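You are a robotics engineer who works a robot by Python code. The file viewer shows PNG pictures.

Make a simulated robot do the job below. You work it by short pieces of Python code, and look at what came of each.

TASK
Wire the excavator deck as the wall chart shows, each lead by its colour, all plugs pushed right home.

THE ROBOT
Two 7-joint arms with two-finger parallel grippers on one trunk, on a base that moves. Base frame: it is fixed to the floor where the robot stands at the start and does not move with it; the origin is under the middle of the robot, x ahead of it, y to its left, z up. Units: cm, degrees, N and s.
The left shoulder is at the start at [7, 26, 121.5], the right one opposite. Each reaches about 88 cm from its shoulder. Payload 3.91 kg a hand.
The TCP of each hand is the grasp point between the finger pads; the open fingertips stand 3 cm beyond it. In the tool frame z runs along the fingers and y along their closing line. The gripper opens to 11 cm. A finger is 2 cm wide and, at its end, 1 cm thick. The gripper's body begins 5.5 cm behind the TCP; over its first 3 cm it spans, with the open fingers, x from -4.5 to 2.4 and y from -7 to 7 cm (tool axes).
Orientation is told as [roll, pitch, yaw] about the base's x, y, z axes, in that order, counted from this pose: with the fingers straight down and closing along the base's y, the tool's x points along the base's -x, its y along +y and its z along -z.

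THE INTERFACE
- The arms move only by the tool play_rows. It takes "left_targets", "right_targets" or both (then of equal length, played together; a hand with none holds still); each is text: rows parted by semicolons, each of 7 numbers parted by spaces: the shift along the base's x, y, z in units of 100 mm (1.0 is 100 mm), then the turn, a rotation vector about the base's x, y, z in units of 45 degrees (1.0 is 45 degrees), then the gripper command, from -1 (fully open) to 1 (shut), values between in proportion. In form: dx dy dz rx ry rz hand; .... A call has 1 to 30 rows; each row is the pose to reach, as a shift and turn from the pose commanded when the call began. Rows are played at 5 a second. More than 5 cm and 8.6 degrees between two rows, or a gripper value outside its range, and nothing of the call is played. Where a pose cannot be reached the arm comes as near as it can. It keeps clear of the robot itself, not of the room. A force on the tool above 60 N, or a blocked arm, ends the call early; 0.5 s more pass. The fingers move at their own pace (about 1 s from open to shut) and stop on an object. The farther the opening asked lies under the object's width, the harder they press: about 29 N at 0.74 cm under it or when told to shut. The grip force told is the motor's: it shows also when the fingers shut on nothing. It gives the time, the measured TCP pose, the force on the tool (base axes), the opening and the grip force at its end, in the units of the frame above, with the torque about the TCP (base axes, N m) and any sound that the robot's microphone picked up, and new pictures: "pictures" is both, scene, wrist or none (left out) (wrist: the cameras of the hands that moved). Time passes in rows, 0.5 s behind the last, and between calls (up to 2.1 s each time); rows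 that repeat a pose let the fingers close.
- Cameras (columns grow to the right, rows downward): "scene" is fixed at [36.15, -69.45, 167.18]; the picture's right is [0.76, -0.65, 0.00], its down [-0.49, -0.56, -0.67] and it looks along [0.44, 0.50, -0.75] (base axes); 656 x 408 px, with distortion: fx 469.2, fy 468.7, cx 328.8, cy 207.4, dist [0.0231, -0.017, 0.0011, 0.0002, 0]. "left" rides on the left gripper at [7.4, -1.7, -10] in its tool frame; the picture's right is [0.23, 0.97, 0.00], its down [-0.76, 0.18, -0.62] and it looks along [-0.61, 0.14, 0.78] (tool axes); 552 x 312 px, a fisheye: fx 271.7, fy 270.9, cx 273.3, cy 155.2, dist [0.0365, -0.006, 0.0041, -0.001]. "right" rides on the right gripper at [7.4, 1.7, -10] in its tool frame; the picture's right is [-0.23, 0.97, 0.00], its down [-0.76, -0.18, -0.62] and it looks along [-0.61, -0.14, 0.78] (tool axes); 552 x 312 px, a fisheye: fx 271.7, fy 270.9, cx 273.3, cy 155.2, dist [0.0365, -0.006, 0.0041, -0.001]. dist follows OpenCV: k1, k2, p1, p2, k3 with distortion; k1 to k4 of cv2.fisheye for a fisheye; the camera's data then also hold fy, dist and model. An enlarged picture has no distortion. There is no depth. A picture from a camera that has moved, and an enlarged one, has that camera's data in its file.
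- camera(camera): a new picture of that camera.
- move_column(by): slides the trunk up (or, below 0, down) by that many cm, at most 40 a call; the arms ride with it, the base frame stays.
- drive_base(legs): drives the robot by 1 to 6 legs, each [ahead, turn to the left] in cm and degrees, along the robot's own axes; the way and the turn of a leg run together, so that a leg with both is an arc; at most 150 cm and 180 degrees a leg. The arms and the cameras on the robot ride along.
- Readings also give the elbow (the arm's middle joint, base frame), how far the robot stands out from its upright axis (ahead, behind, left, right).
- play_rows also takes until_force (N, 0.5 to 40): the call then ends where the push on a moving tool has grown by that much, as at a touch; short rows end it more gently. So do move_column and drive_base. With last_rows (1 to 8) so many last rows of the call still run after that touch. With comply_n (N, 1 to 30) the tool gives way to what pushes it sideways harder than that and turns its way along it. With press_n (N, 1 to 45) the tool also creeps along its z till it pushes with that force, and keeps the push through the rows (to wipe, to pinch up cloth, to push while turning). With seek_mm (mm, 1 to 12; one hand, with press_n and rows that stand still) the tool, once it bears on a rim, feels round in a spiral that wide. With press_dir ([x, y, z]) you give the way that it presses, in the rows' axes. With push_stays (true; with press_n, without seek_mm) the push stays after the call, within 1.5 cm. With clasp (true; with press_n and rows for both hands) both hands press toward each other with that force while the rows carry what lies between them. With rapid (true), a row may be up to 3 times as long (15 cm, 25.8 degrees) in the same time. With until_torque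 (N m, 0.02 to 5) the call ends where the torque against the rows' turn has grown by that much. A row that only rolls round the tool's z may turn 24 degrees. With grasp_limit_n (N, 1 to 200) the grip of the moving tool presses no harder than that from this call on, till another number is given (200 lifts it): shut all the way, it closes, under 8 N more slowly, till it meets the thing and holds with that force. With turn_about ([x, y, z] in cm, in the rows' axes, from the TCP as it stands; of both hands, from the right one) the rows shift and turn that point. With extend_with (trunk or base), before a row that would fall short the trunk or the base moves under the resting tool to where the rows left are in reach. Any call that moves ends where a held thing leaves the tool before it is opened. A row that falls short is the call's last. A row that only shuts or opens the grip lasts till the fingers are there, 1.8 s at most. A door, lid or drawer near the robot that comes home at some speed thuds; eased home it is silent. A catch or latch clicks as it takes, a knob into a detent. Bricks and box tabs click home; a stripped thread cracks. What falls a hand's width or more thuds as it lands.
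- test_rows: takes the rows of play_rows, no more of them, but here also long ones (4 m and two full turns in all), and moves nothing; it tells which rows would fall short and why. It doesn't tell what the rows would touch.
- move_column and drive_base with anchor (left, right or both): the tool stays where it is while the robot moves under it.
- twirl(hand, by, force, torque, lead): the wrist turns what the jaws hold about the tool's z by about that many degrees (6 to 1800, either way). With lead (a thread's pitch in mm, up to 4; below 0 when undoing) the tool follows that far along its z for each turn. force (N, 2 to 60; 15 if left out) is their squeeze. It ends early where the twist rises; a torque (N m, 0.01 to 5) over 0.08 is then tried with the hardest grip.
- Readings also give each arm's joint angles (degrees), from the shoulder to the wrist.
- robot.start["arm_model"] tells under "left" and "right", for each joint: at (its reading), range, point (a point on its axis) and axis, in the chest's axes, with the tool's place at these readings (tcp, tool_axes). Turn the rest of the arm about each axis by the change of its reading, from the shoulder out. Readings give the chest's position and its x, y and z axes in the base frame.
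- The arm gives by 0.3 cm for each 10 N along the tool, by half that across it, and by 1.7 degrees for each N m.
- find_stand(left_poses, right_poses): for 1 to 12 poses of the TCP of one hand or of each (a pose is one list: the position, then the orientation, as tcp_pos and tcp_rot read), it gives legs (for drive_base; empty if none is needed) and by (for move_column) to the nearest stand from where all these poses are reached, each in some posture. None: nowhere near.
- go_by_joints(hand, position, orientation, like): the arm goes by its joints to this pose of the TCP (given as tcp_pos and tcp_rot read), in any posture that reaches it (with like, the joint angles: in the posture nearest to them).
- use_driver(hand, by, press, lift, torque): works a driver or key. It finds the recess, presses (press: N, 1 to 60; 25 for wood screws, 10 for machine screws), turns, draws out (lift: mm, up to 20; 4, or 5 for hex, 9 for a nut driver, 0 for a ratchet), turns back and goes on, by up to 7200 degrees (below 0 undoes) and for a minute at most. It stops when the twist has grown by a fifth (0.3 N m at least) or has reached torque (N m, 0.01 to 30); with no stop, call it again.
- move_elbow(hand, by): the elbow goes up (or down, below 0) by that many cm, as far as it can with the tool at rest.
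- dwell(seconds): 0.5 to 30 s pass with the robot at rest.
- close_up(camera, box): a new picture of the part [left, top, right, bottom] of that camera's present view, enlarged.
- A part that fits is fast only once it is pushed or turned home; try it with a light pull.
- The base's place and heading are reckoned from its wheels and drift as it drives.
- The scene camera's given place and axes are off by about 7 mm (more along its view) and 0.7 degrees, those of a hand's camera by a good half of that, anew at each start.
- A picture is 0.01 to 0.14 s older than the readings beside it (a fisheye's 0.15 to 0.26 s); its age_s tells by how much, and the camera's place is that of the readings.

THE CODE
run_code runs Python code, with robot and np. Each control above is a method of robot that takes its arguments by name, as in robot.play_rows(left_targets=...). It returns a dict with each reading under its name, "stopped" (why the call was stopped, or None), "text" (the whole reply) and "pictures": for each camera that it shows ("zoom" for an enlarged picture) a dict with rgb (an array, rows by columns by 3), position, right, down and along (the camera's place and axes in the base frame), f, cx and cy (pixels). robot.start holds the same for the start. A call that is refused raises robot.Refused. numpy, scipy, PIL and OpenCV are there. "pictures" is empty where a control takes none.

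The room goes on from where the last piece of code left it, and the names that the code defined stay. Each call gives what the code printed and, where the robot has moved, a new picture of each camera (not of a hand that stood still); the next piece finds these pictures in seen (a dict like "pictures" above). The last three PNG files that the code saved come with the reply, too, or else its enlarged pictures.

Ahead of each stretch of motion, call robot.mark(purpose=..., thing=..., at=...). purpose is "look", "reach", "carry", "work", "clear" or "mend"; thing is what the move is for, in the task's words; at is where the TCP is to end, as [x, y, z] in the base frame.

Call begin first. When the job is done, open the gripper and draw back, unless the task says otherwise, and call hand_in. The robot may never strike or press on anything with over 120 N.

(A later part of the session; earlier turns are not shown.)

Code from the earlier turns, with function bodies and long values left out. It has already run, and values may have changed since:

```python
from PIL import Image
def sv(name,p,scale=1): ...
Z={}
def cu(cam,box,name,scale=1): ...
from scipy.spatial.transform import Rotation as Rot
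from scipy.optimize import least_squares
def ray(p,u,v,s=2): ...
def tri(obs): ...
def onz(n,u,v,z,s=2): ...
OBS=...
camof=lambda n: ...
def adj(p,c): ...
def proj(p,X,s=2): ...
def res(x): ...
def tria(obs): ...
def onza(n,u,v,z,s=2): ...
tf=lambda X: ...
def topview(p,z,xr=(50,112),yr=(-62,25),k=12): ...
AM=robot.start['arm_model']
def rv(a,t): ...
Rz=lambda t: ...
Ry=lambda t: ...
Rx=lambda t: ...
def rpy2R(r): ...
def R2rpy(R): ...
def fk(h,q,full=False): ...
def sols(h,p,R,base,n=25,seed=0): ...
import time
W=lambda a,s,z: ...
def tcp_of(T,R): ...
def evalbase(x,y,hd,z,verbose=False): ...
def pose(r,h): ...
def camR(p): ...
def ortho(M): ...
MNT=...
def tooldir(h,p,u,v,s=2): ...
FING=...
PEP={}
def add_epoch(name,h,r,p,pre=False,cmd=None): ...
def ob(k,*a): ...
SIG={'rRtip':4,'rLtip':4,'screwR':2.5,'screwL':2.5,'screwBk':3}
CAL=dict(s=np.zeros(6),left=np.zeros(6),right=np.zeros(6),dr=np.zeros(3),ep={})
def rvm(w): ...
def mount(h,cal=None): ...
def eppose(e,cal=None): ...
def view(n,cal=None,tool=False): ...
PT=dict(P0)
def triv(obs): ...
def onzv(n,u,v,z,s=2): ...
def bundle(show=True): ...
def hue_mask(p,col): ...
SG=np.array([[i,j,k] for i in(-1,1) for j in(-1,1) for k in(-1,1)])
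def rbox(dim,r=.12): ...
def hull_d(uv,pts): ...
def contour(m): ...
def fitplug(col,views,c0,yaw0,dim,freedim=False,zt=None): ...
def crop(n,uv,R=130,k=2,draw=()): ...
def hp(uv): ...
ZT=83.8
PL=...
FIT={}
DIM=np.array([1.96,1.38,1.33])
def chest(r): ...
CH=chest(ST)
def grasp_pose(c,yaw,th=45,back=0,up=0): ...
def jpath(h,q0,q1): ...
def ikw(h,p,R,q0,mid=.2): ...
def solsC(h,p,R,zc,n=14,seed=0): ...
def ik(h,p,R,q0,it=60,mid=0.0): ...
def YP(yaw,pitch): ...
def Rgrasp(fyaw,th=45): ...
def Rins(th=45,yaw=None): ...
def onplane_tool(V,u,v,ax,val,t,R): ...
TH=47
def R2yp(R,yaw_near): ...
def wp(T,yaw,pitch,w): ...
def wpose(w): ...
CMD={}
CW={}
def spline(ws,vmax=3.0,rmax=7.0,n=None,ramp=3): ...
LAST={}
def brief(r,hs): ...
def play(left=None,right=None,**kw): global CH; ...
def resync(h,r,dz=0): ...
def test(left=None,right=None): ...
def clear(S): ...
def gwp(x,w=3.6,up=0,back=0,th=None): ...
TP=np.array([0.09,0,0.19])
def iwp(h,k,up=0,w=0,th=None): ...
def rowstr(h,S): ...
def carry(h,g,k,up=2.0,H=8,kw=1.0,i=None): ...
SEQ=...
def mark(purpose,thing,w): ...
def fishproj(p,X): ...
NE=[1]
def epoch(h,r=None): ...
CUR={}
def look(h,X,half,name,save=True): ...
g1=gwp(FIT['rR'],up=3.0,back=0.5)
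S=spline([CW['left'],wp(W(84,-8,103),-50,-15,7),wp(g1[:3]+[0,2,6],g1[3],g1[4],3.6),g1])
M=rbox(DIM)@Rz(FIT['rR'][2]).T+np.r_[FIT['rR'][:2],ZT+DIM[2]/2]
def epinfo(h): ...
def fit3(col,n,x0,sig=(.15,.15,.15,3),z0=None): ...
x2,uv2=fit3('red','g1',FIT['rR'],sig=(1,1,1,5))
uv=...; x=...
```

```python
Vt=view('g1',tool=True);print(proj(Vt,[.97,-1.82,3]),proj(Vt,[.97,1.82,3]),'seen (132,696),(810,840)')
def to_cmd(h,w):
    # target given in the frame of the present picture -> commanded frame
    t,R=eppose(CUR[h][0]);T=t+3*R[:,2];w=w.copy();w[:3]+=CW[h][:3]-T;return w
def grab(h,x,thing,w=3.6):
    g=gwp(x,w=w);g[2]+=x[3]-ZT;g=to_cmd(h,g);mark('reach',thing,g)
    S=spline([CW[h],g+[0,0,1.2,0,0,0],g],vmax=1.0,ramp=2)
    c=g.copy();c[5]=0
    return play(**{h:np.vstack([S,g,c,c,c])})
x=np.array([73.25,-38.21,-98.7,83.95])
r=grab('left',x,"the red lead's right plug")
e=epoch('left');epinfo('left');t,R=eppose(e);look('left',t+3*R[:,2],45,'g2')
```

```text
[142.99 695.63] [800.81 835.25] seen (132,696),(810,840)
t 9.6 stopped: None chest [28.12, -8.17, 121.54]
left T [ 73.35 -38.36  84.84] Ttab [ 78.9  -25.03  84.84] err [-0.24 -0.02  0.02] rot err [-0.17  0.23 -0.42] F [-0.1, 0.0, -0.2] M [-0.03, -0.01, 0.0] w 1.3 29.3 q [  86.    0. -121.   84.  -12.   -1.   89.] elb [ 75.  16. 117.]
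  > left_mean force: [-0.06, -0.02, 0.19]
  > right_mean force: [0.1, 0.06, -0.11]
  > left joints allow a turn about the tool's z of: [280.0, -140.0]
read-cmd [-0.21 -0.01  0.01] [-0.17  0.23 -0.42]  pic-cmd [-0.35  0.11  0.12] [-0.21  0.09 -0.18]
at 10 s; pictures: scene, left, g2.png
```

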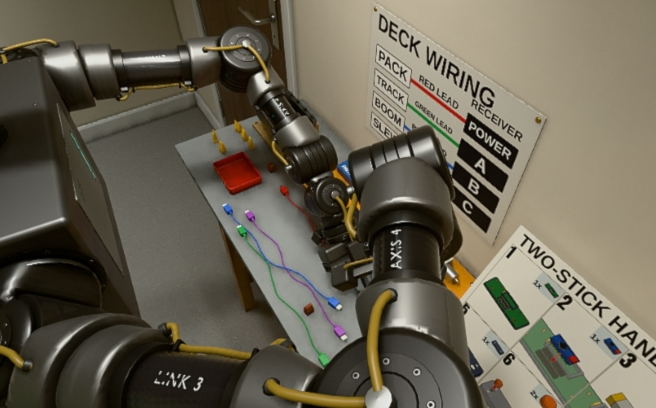

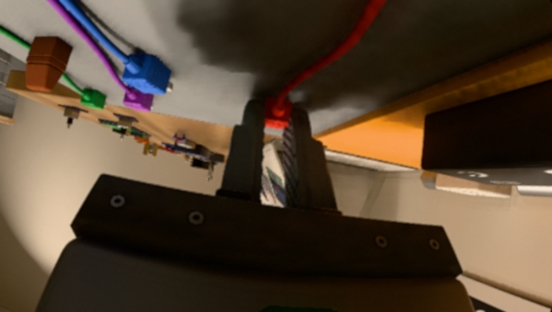

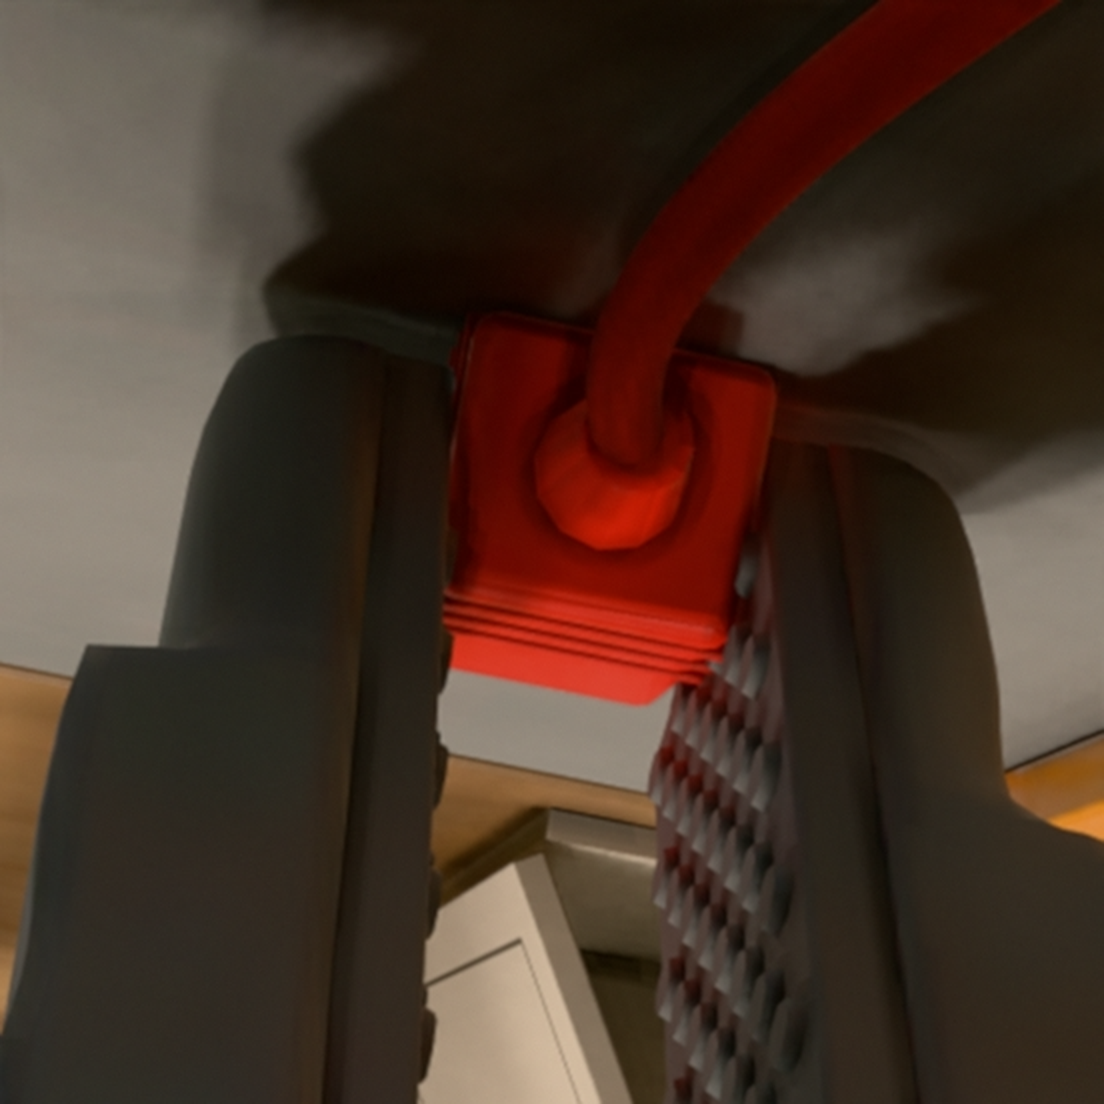

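```python
TOOLPTS=[(n,u,v,np.array([.99*sx,5.59*sy,3.0])) for h,n,u,v,sx,sy in FING]+[('g1',132,696,np.array([.99,-1.89,3])),('g1',810,840,np.array([.99,1.89,3]))]
ob('C',('g1c',372,646));ob('TRACK',('g1c',141,964))
# plug body centres as landmarks, one outline fit per picture
def centre_obs(k,n,x0):
    col=PL[k][0];x,_=fit3(col,n,x0);u,v=proj(view(n),[x[0],x[1],x[3]+DIM[2]/2]);ob('c'+k,(n,float(u),float(v)))
for k in('rR','bR','pR','gR','bL','pL'):
    for n in PL[k][1]:centre_obs(k,n,FIT[k])
for k,n in(('rR','g1'),('bR','g1p'),('pR','g1p'),('gR','g1p')):centre_obs(k,n,FIT[k]);SIG['c'+k]=2.5
src=open('/dev/null').read()
EPS=dict(pos=.13,rot=.12)
def bundle(show=True):
    names=[k for k in OBS if len(OBS[k])>1]
    used={n for k in names for n,_,_ in OBS[k]};eps=sorted({PEP[n] for n in used if n in PEP})
    for k in names:
        if k not in PT:PT[k]=triv(OBS[k])[0]
    def un(x):
        cal=dict(s=x[:6],left=x[6:12],right=x[12:18],dr=x[18:21],ep={e:x[21+6*i:27+6*i] for i,e in enumerate(eps)})
        return cal,dict(zip(names,x[21+6*len(eps):].reshape(-1,3)))
    def res(x,det=False):
        cal,X=un(x);V={n:view(n,cal) for n in used};r=[];D=[]
        for k in names:
            for n,u,v in OBS[k]:
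                e=proj(V[n],X[k])-[u,v];r+=list(e/SIG.get(k,1.5));D.append((k,n,e))
        for n,u,v,P in TOOLPTS:
            e=proj(view(n,cal,True),P)-[u,v];r+=list(e/4);D.append(('tool',n,e))
        r+=list(cal['s']/[.6,.6,.6,.5,.5,.5])+list(cal['left']/.35)+list(cal['right']/.35)+list(cal['dr']/[.5,.5,.5])
        for e in eps:r+=list(cal['ep'][e]/np.repeat([EPS['pos'],EPS['rot']],3))
        for g in(('gR','pR','bR','gL','bL','pL'),('POWER','A','B','C'),('BOOM','SLEW','TRACK'),('crR','cbR','cpR','cgR','cbL','cpL')):
            zz=np.array([X[k][2] for k in g]);r+=list((zz-zz.mean())/.025)
        return D if det else np.array(r)
    x0=np.r_[CAL['s'],CAL['left'],CAL['right'],CAL['dr'],np.ravel([CAL['ep'].get(e,np.zeros(6)) for e in eps]),np.ravel([PT[k] for k in names])]
    s=least_squares(res,x0,max_nfev=8);cal,X=un(s.x);CAL.update(cal);PT.update(X)
    if show:
        print('cost',round(s.cost,1),len(s.fun),len(s.x));print({k:v for k,v in cal.items() if k!='ep'});print(cal['ep'])
        print([(k,n,e.round(1)) for k,n,e in res(s.x,True) if np.abs(e).max()>3.5])
    return s
s=bundle()
for k in PT:print(k,PT[k],tf(PT[k]))
def inhand_nom(th=None):
    R=Rgrasp(0,TH if th is None else th);return np.array([0,0,3])-R.T@TP,R.T   # plug centre and axes in the tool frame
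def wire(V,c,R,dim=None):
    dim=DIM if dim is None else dim;C=(SG*dim/2)@R.T+c
    return [proj(V,C[[i,j]]) for i in range(8) for j in range(i) if np.abs(SG[i]-SG[j]).sum()==2]
c,Rp=inhand_nom();Vt=view('g2',tool=True)
Image.fromarray(crop('g2',proj(Vt,c),R=270,draw=[(w,(255,255,0)) for w in wire(Vt,c,Rp)])).save('ov.png')
```

```text
cost 23.0 264 126
{'s': array([ 0.18,  0.45, -1.  ,  0.09,  0.69, -0.71]), 'left': array([ 0.39, -0.14, -0.44,  0.18,  0.12, -0.07]), 'right': array([ 0.49, -0.05,  0.39, -0.  ,  0.15, -0.06]), 'dr': array([ 0.05,  0.06, -0.14])}
{'L0': array([-0.03,  0.01, -0.01,  0.01,  0.02, -0.03]), 'L1': array([-0.09,  0.05,  0.03, -0.01,  0.03, -0.02]), 'L2': array([ 0.2 , -0.08, -0.05, -0.01,  0.03,  0.06]), 'R0': array([ 0.03, -0.01, -0.06, -0.05,  0.04,  0.  ]), 'R1': array([-0.13,  0.  ,  0.14,  0.03, -0.05,  0.01])}
[]
screwR [ 77.86 -46.98  84.65] [ 84.84 -32.74  84.65]
gR [ 58.22 -42.94  84.81] [ 64.8  -32.17  84.81]
pR [ 64.03 -40.72  84.79] [ 70.13 -28.97  84.79]
bR [ 67.61 -35.45  84.8 ] [ 72.74 -23.16  84.8 ]
gL [64.57 -5.6  84.81] [64.56  5.7  84.81]
bL [65.75  2.03 84.82] [64.4  13.42 84.82]
pL [68.41 -3.11 84.81] [67.91  8.82 84.81]
POWER [ 85.18 -21.03  86.97] [87.53 -5.92 86.97]
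A [ 84.55 -24.57  86.98] [87.54 -9.51 86.98]
B [ 83.92 -28.11  86.98] [ 87.53 -13.1   86.98]
C [ 83.3  -31.65  86.97] [ 87.53 -16.7   86.97]
SLEW [ 92.48 -31.25  86.96] [ 96.51 -14.7   86.96]
TRACK [ 90.72 -41.27  86.96] [ 96.51 -24.88  86.96]
rRtip [ 73.13 -39.94  84.67] [ 78.96 -26.63  84.67]
rLtip [79.29 -1.63 84.55] [78.36 12.17 84.55]
screwBk [88.65 21.13 85.3 ] [83.63 36.21 85.3 ]
BOOM [ 94.26 -21.23  86.96] [96.52 -4.53 86.96]
PACK [ 94.9  -14.75  86.97] [96.02  1.96 86.97]
screwL [85.35 -4.76 84.65] [84.88 10.14 84.65]
crR [ 73.46 -38.06  84.6 ] [ 78.96 -24.72  84.6 ]
cbR [ 67.52 -34.02  84.61] [ 72.4  -21.77  84.61]
cpR [ 64.23 -39.3   84.6 ] [ 70.08 -27.54  84.6 ]
cgR [ 58.47 -41.53  84.6 ] [ 64.8  -30.74  84.6 ]
cbL [65.69  0.53 84.59] [64.6  11.93 84.59]
cpL [68.31 -4.6  84.59] [68.07  7.34 84.59]
at 10 s; pictures: ov.png
```

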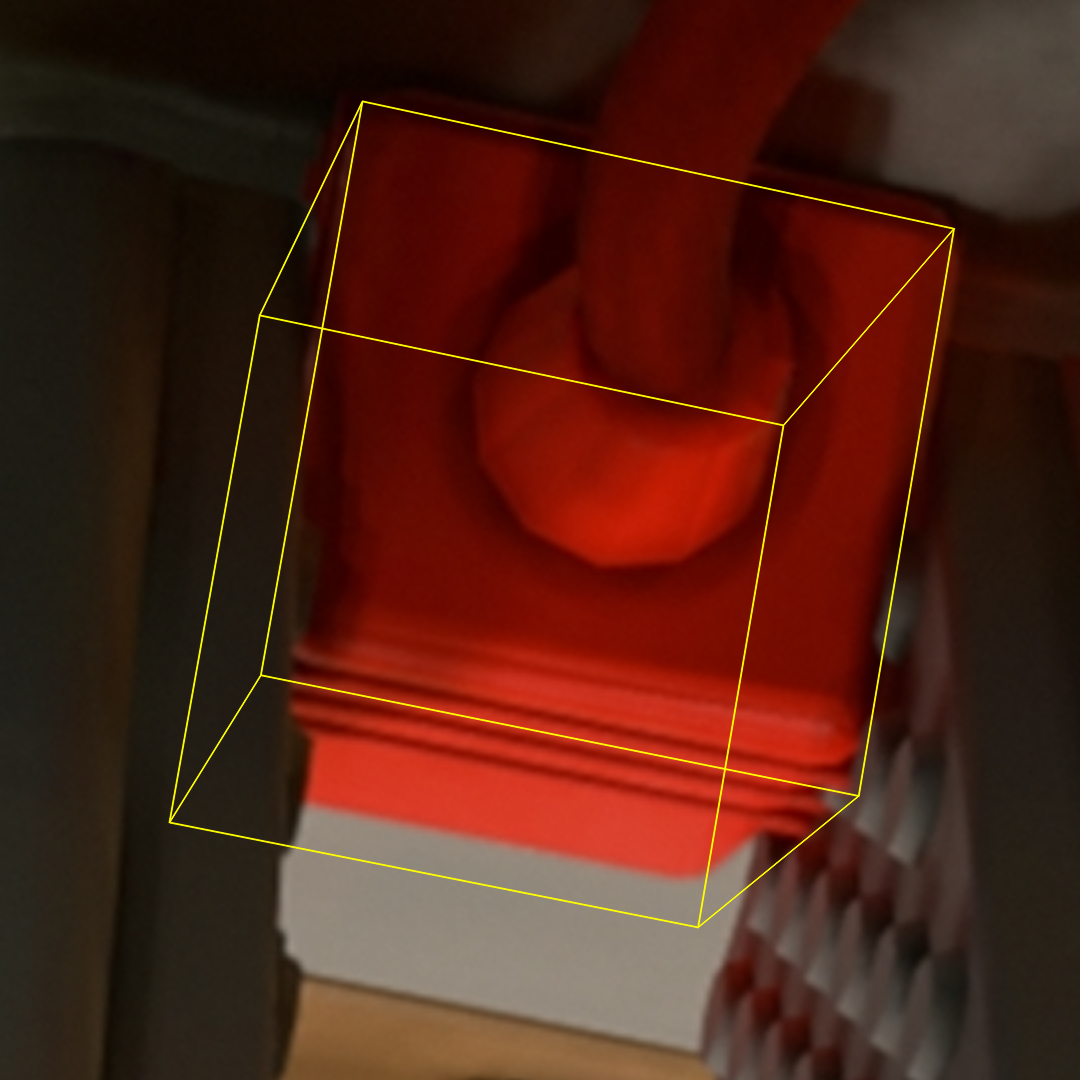

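```python
e2=PT['POWER']-PT['C']+PT['BOOM']-PT['TRACK'];e2[2]=0;e2/=np.linalg.norm(e2);e1=np.array([e2[1],-e2[0],0]);YT=np.degrees(np.arctan2(e1[1],e1[0]));print(YT)
ZT=83.935
for k in FIT:
    if 'c'+k in PT:FIT[k][:2]=PT['c'+k][:2]
for k in('gL','rL'):
    x,e_,M=fitplug(PL[k][0],['s_pl']+(['l_pl'] if k=='gL' else []),FIT[k],FIT[k][2] if k=='gL' else 81,DIM);FIT[k]=x;print(k,x)
i=iwp('left','PACK',3.8);i[:3]+=[.1,0,.08]-e1*.07
ws=carry('left',CW['left'],'PACK',i=i,H=8)
S=spline(ws,vmax=2.5,rmax=6.5);print(len(S));clear(S);test(left=S)
mark('carry',"the red lead's plug to PACK",i)
r=play(left=S)
e=epoch('left');epinfo('left');t,R=eppose(e);look('left',t+3*R[:,2]-[0,0,1],45,'i1')
```

```text
-10.015717663139927
gL [64.38 -7.09 79.87 83.94  1.96  1.38  1.33]
rL [78.95 -3.54 80.15 83.94  1.96  1.38  1.33]
24
  T [ 79.1 -24.9  85.4] [-99. -47.   0.] max a 86.0 min z 84.7 s -26..-7
  T [ 79.5 -21.6  89.6] [-106.  -40.    0.] max a 87.5 min z 89.0 s -23..-4
  T [ 80.5 -16.   92. ] [-120.  -26.    0.] max a 89.7 min z 91.6 s -18..-1
  T [ 82.1 -11.   93.3] [-134.  -12.    0.] max a 92.1 min z 93.0 s -15..1
  T [84.5 -6.7 94.1] [-148.    1.    0.] max a 93.8 min z 94.1 s -14..2
  T [87.6 -3.2 94.6] [-161.   15.    0.] max a 94.4 min z 94.3 s -12..3
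  T [91.3 -0.4 94.6] [-175.   28.    0.] max a 94.2 min z 94.2 s -9..6
  T [95.2  1.7 93.3] [-188.   41.    0.] max a 96.0 min z 92.7 s -6..9
  T [95.9  2.  91.7] [-190.   43.    0.] max a 96.6 min z 91.1 s -5..9
every row is in reach
t 14.8 stopped: None chest [28.08, -8.12, 121.63]
left T [ 94.61 -14.58  91.98] Ttab [95.71  2.1  91.98] err [-0.13  0.13  0.24] rot err [0.02 0.1  0.22] F [0.3, -0.2, -0.6] M [-0.01, -0.03, 0.0] w 1.3 28.8 q [ 103.    6. -126.   97.  -58.  -34.    5.] elb [ 75.  21. 129.]
  > left joints allow a turn about the tool's z of: [180.0, -180.0]
read-cmd [-0.13  0.12  0.24] [0.02 0.1  0.22]  pic-cmd [-0.21 -0.02  0.16] [-0.11 -0.08  0.11]
at 15 s; pictures: scene, left, i1.png
```

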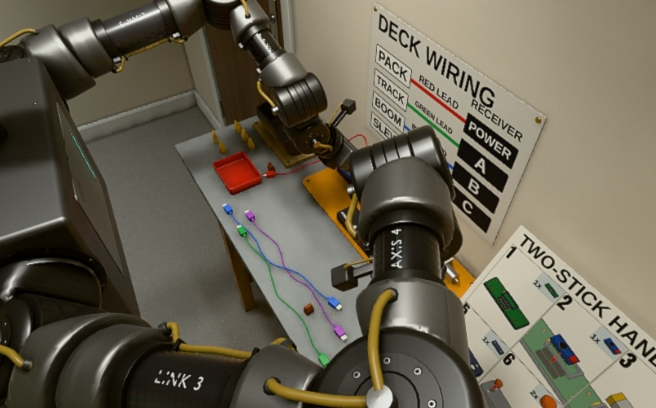

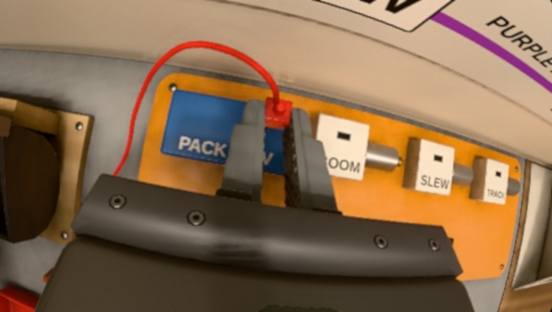

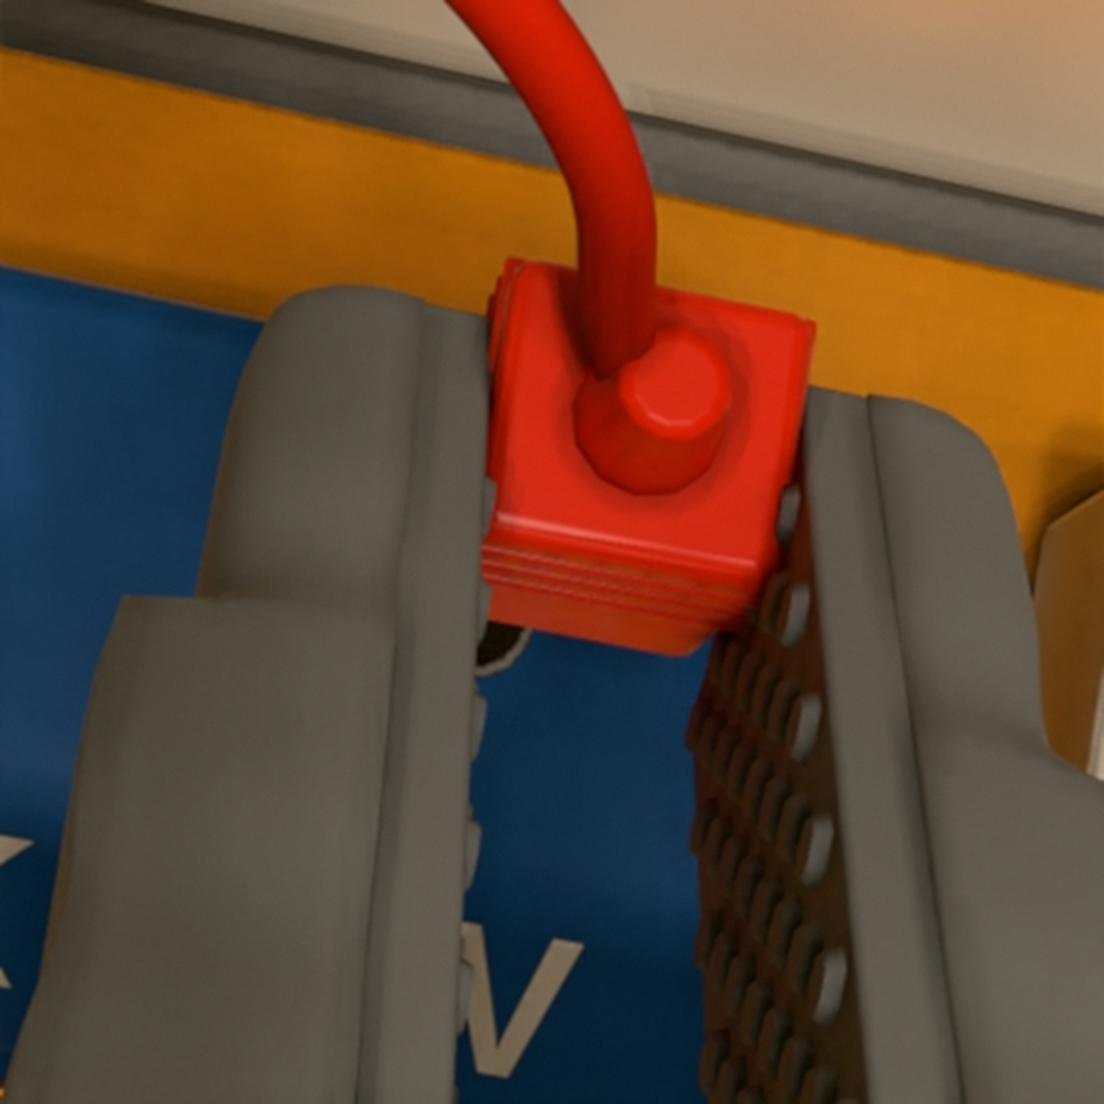

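```python
cu('scene',[225,120,385,220],'s3',2)
cu('scene',[245,150,305,190],'s3b',2)
look('left',PT['BOOM'],70,'i1b')
```

```text
s3 1925.2 425.3 359.3 (412, 656, 3)
s3b 4817.2 880.2 590.1 (412, 656, 3)
at 15 s; pictures: s3.png, s3b.png, i1b.png
```

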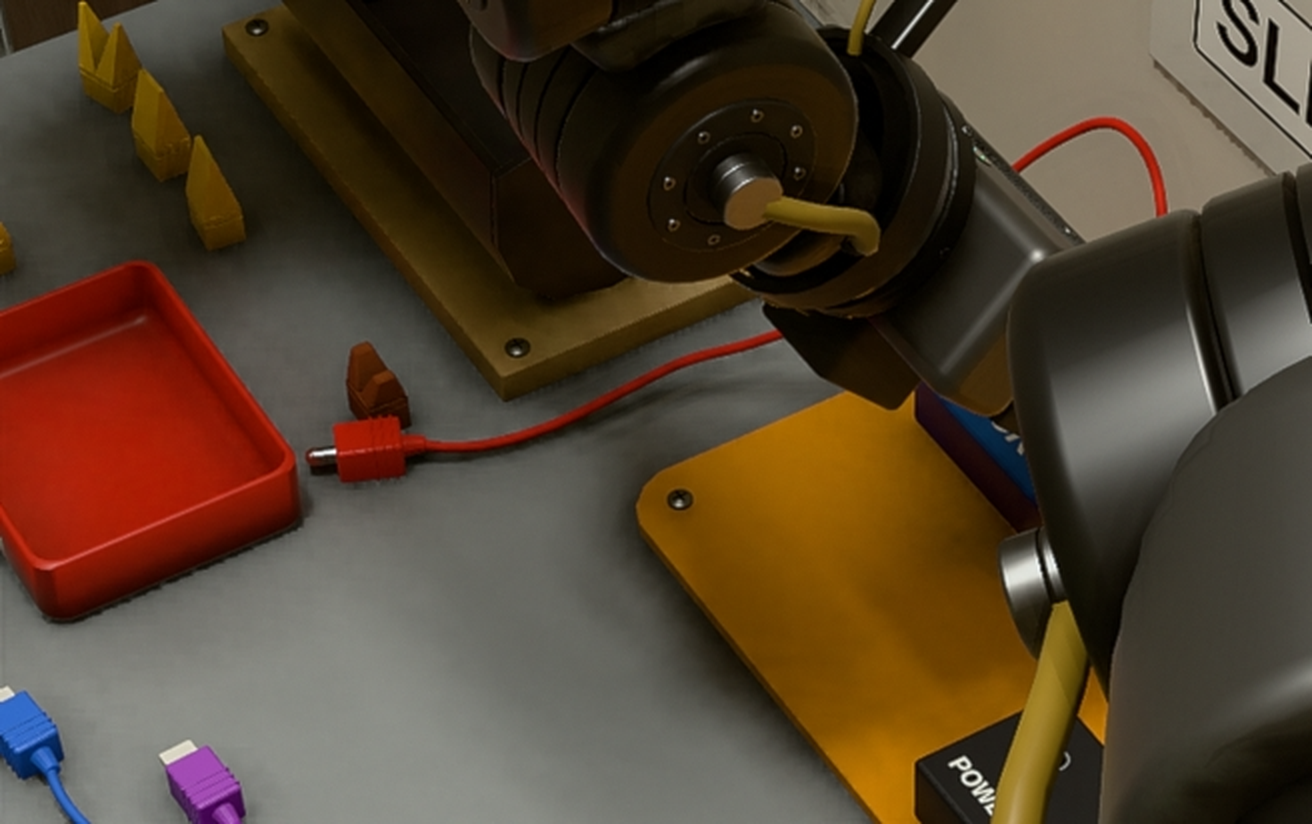

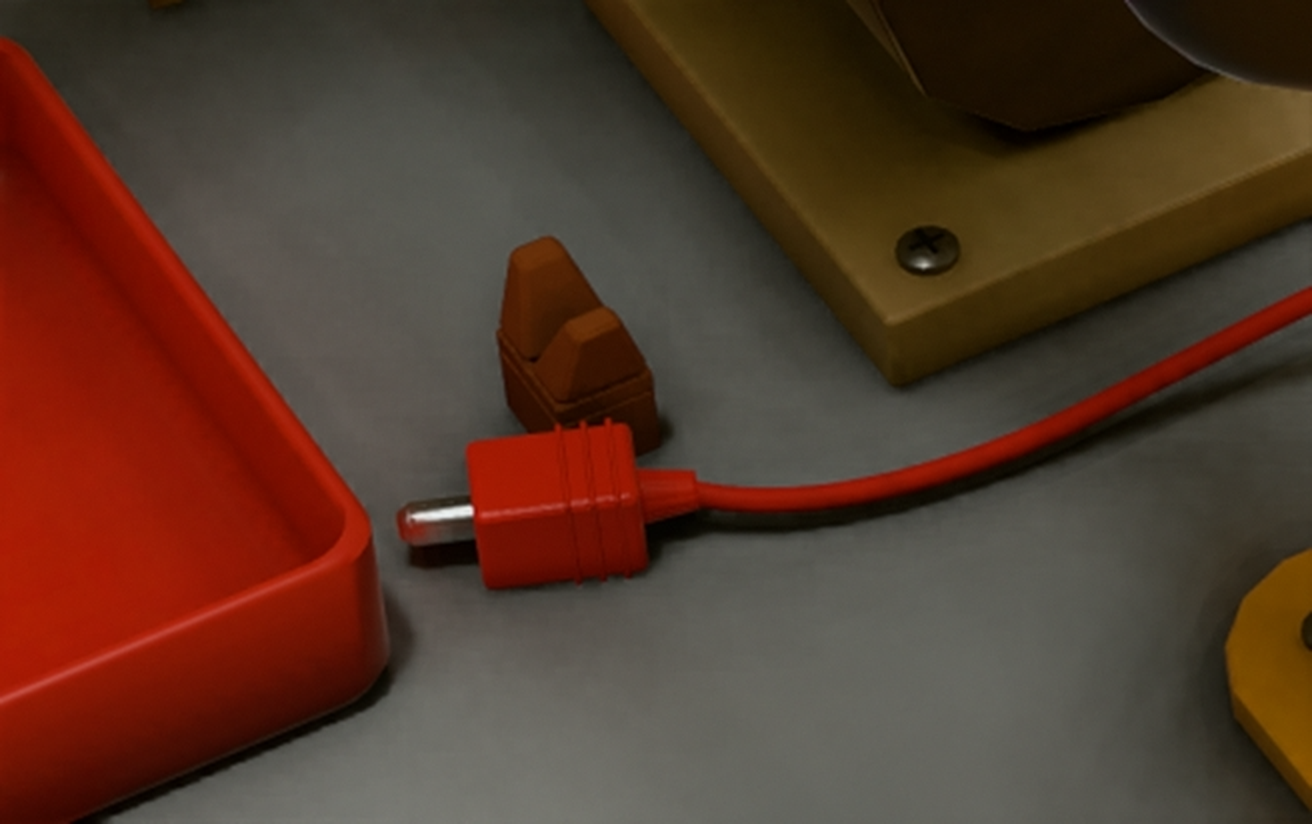

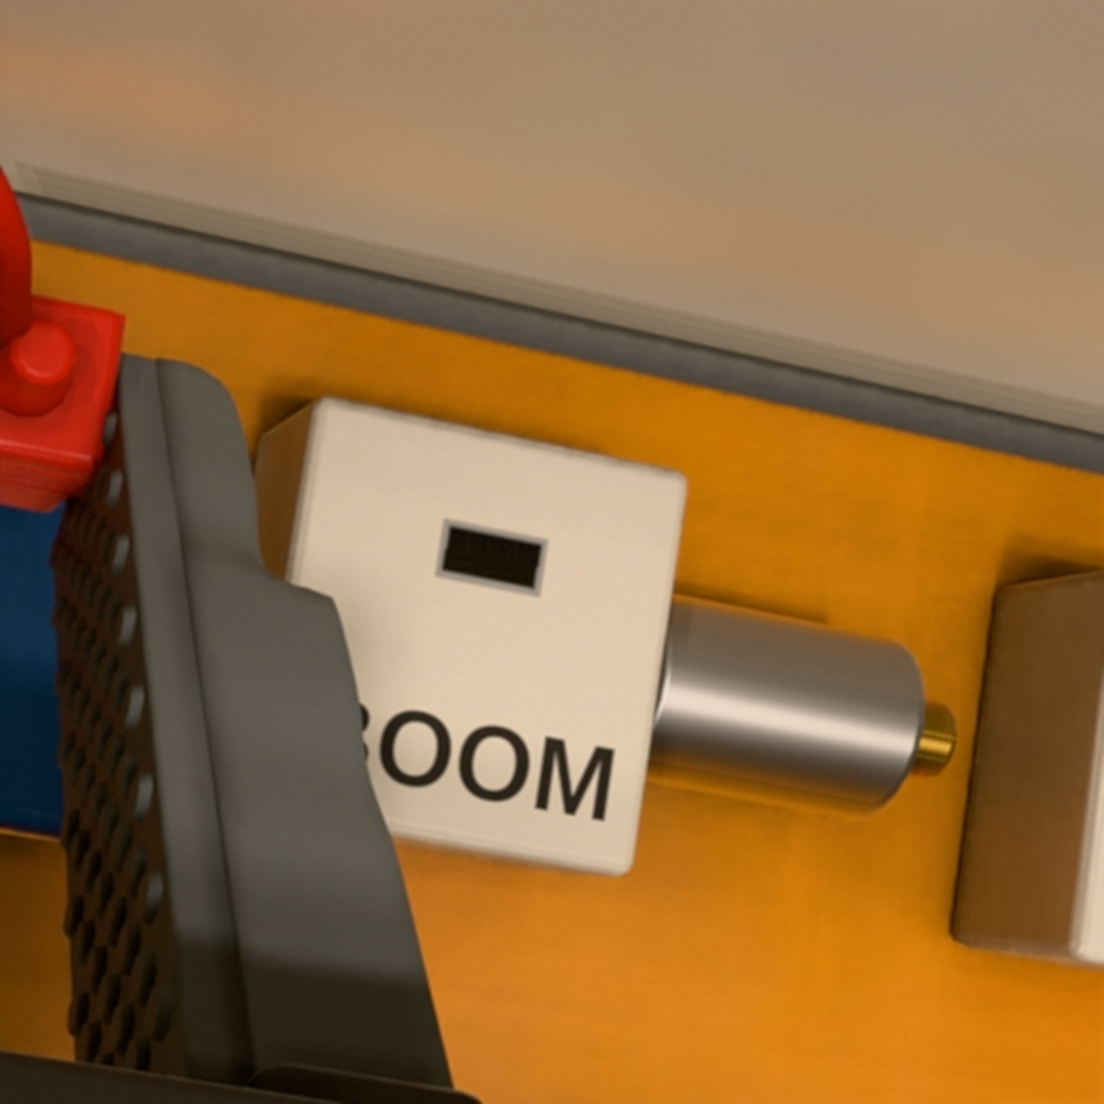

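```python
print('tooth before',tf(onzv('s_left',727,527,ZT)),tf(onzv('s_left',750,515,ZT)),tf(onzv('s_left',712,455,86.4)))
print('tooth now',tf(onzv('s3b',661,441,ZT)),tf(onzv('s3b',532,243,86.4)),tf(onzv('s3b',508,402,ZT)))
print('tray corner before',tf(onzv('s_left',664,592,ZT)),'now',tf(onzv('s3b',383,672,ZT)))
c=onzv('s3b',555,500,ZT+.66);x,e_,M=fitplug('red',['s3b'],c,145,DIM);print(x,tf(np.r_[x[:2],0]),e_)
print('stand corner',tf(onzv('s3b',897,385,ZT)))
print('PACK pred',proj(view('i1'),PT['PACK']),'BOOM pred',proj(view('i1b'),PT['BOOM']),'seen 491,557')
# socket ring overlay
def ring(c,r,n=40):a=np.linspace(0,2*np.pi,n);return c+r*(np.outer(np.cos(a),e1)+np.outer(np.sin(a),e2))
d=onzv('i1b',491.5,557,PT['BOOM'][2])-PT['BOOM'];print('offset from BOOM',d,tf(d))
for u,v in[(444,519),(547,539),(540,596),(436,576),(451,526),(541,544),(535,588),(444,570)]:print(tf(onzv('i1b',u,v,PT['BOOM'][2])-PT['BOOM']-d))
V=view('i1');Vt=view('i1',tool=True);c,Rp=inhand_nom();c=c-Rp[:,2]*.06
Image.fromarray(crop('i1',[600,480],R=270,draw=[(w,(255,255,0)) for w in wire(Vt,c,Rp)]+[(proj(V,ring(PT['PACK']+d,.36)),(0,255,255))])).save('ov.png')
t,R=eppose(CUR['left'][0]);tip=t+R@(c+Rp[:,0]*1.91);print('tip - socket',tf(tip-PT['PACK']-d),'axis',tf(R@Rp[:,0]))
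```

```text
tooth before [78.75 17.89 83.94] [79.84 18.01 83.94] [79.15 19.42 86.4 ]
tooth now [79.87 17.95 83.94] [79.15 19.45 86.4 ] [78.59 19.56 83.94]
tray corner before [75.06 15.98 83.94] now [75.23 16.2  83.94]
[ 79.77   3.15 147.58  83.94   1.96   1.38   1.33] [78.   16.98  0.  ] 1.4939950283414456
stand corner [82.78 17.28 83.94]
PACK pred [486.93 634.49] BOOM pred [501.81 569.99] seen 491,557
offset from BOOM [0.15 0.12 0.  ] [0.12 0.14 0.  ]
[0.32 0.62 0.  ]
[ 0.33 -0.62  0.  ]
[-0.33 -0.64  0.  ]
[-0.34  0.61  0.  ]
[0.25 0.53 0.  ]
[ 0.26 -0.56  0.  ]
[-0.25 -0.57  0.  ]
[-0.25  0.53  0.  ]
tip - socket [-0.21 -0.1   3.15] axis [-0. -0. -1.]
at 15 s; pictures: ov.png
```

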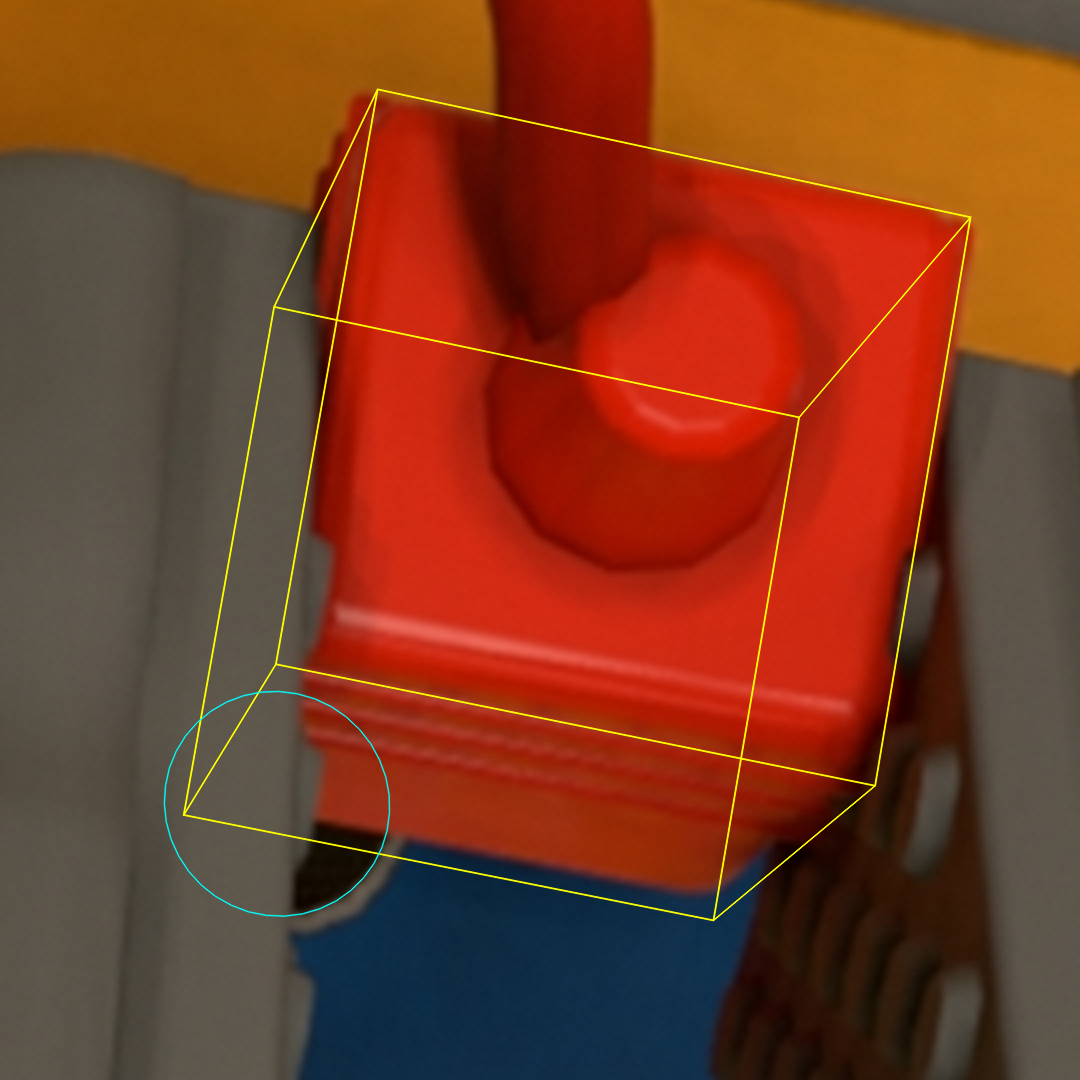

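```python
def bestq(h,t,R,zc=None,n=3,seeds=()):
    lo,hi=AM[h]['rg'].T;c=CH[0].copy()
    if zc:c[2]=zc
    best=(-99,None);rng=np.random.default_rng(1)
    for q0 in list(seeds)+[rng.uniform(lo,hi) for _ in range(n)]:
        q,e=ik(h,CH[1].T@(t-c),CH[1].T@R,q0,it=30,mid=.25);m=np.minimum(q-lo,hi-q).min() if e<.3 else -e
        if m>best[0]:best=(m,q)
    return best
t0=time.time()
for h,locs,yaws in(('right',[(77,12),(72,6),(66,-3)],(100,120,140,160,180)),('left',[(78,-28),(70,-28),(66,-18)],(-100,-120,-140,-160,-180))):
  for a,s_ in locs:
    for zc in(121.5,133):
      out=[]
      for yw in yaws:
        R=YP(yw+YT,-45);m,q=bestq(h,W(a,s_,84.8)-3*R[:,2],R,zc,0,[[89,2,-120,88,-12,-1,92-(abs(yw)-90)],[70,0,-90,80,-50,-50,0]]);out.append((yw,round(m),q[4:].round().tolist()))
      print(h,a,s_,zc,out)
print(time.time()-t0)
```

```text
right 77 12 121.5 [(100, 23, [-44.0, 8.0, 57.0]), (120, 13, [-48.0, 34.0, 39.0]), (140, 0, [-9.0, 69.0, 55.0]), (160, -4, [8.0, 75.0, 55.0]), (180, -8, [3.0, 76.0, 38.0])]
right 77 12 133 [(100, 18, [-42.0, 11.0, 41.0]), (120, 4, [-35.0, 47.0, 37.0]), (140, -3, [-2.0, 64.0, 54.0]), (160, -7, [-7.0, 65.0, 37.0]), (180, -11, [-11.0, 58.0, 22.0])]
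right 72 6 121.5 [(100, 34, [-44.0, 0.0, 61.0]), (120, 27, [-49.0, 22.0, 43.0]), (140, 15, [-54.0, 44.0, 23.0]), (160, 0, [-36.0, 73.0, 19.0]), (180, -4, [-10.0, 75.0, 25.0])]
right 72 6 133 [(100, 31, [-41.0, 1.0, 44.0]), (120, 22, [-50.0, 22.0, 27.0]), (140, 6, [-46.0, 53.0, 16.0]), (160, -2, [-21.0, 68.0, 24.0]), (180, -6, [-25.0, 64.0, 9.0])]
right 66 -3 121.5 [(100, 30, [-53.0, -7.0, 60.0]), (120, 34, [-50.0, 14.0, 46.0]), (140, 29, [-55.0, 31.0, 28.0]), (160, 21, [-62.0, 46.0, 7.0]), (180, 5, [-62.0, 62.0, -13.0])]
right 66 -3 133 [(100, 44, [-40.0, -5.0, 43.0]), (120, 34, [-50.0, 13.0, 29.0]), (140, 27, [-57.0, 29.0, 12.0]), (160, 13, [-63.0, 46.0, -8.0]), (180, 0, [-47.0, 65.0, -11.0])]
left 78 -28 121.5 [(-100, 20, [-43.0, 4.0, 61.0]), (-120, 11, [-45.0, 33.0, 44.0]), (-140, -1, [1.0, 68.0, 69.0]), (-160, -5, [12.0, 73.0, 65.0]), (-180, -9, [6.0, 76.0, 46.0])]
left 78 -28 133 [(-100, 15, [-38.0, 9.0, 45.0]), (-120, 0, [-17.0, 52.0, 57.0]), (-140, -3, [3.0, 61.0, 64.0]), (-160, -7, [-2.0, 64.0, 47.0]), (-180, -11, [-9.0, 58.0, 30.0])]
left 70 -28 121.5 [(-100, 23, [-43.0, -10.0, 68.0]), (-120, 17, [-47.0, 14.0, 51.0]), (-140, 5, [-48.0, 43.0, 34.0]), (-160, -2, [-7.0, 64.0, 52.0]), (-180, -7, [-9.0, 68.0, 38.0])]
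left 70 -28 133 [(-100, 20, [-38.0, -8.0, 49.0]), (-120, 12, [-46.0, 17.0, 34.0]), (-140, -1, [-13.0, 53.0, 53.0]), (-160, -5, [-5.0, 60.0, 47.0]), (-180, -9, [-4.0, 61.0, 34.0])]
left 66 -18 121.5 [(-100, 35, [-43.0, -17.0, 72.0]), (-120, 34, [-47.0, 5.0, 56.0]), (-140, 26, [-56.0, 24.0, 36.0]), (-160, 13, [-57.0, 46.0, 17.0]), (-180, -1, [-27.0, 69.0, 22.0])]
left 66 -18 133 [(-100, 37, [-37.0, -15.0, 51.0]), (-120, 31, [-46.0, 5.0, 38.0]), (-140, 21, [-54.0, 25.0, 21.0]), (-160, 4, [-52.0, 53.0, 7.0]), (-180, -3, [-22.0, 64.0, 18.0])]
3.2056968212127686
at 15 s; pictures: none, as the robot has not moved
```

```python
q=robot.close_up(camera='left',box=[30,20,310,300])['pictures']['zoom'];Z['i1w']=q;PEP['i1w']=CUR['left'][0];sv('i1w.png',q,2)
q=robot.close_up(camera='right',box=[440,20,552,220])['pictures']['zoom'];Z['r3']=q;PEP['r3']='R1';sv('r3.png',q,2)
```

```text
at 15 s; pictures: i1w.png, r3.png
```

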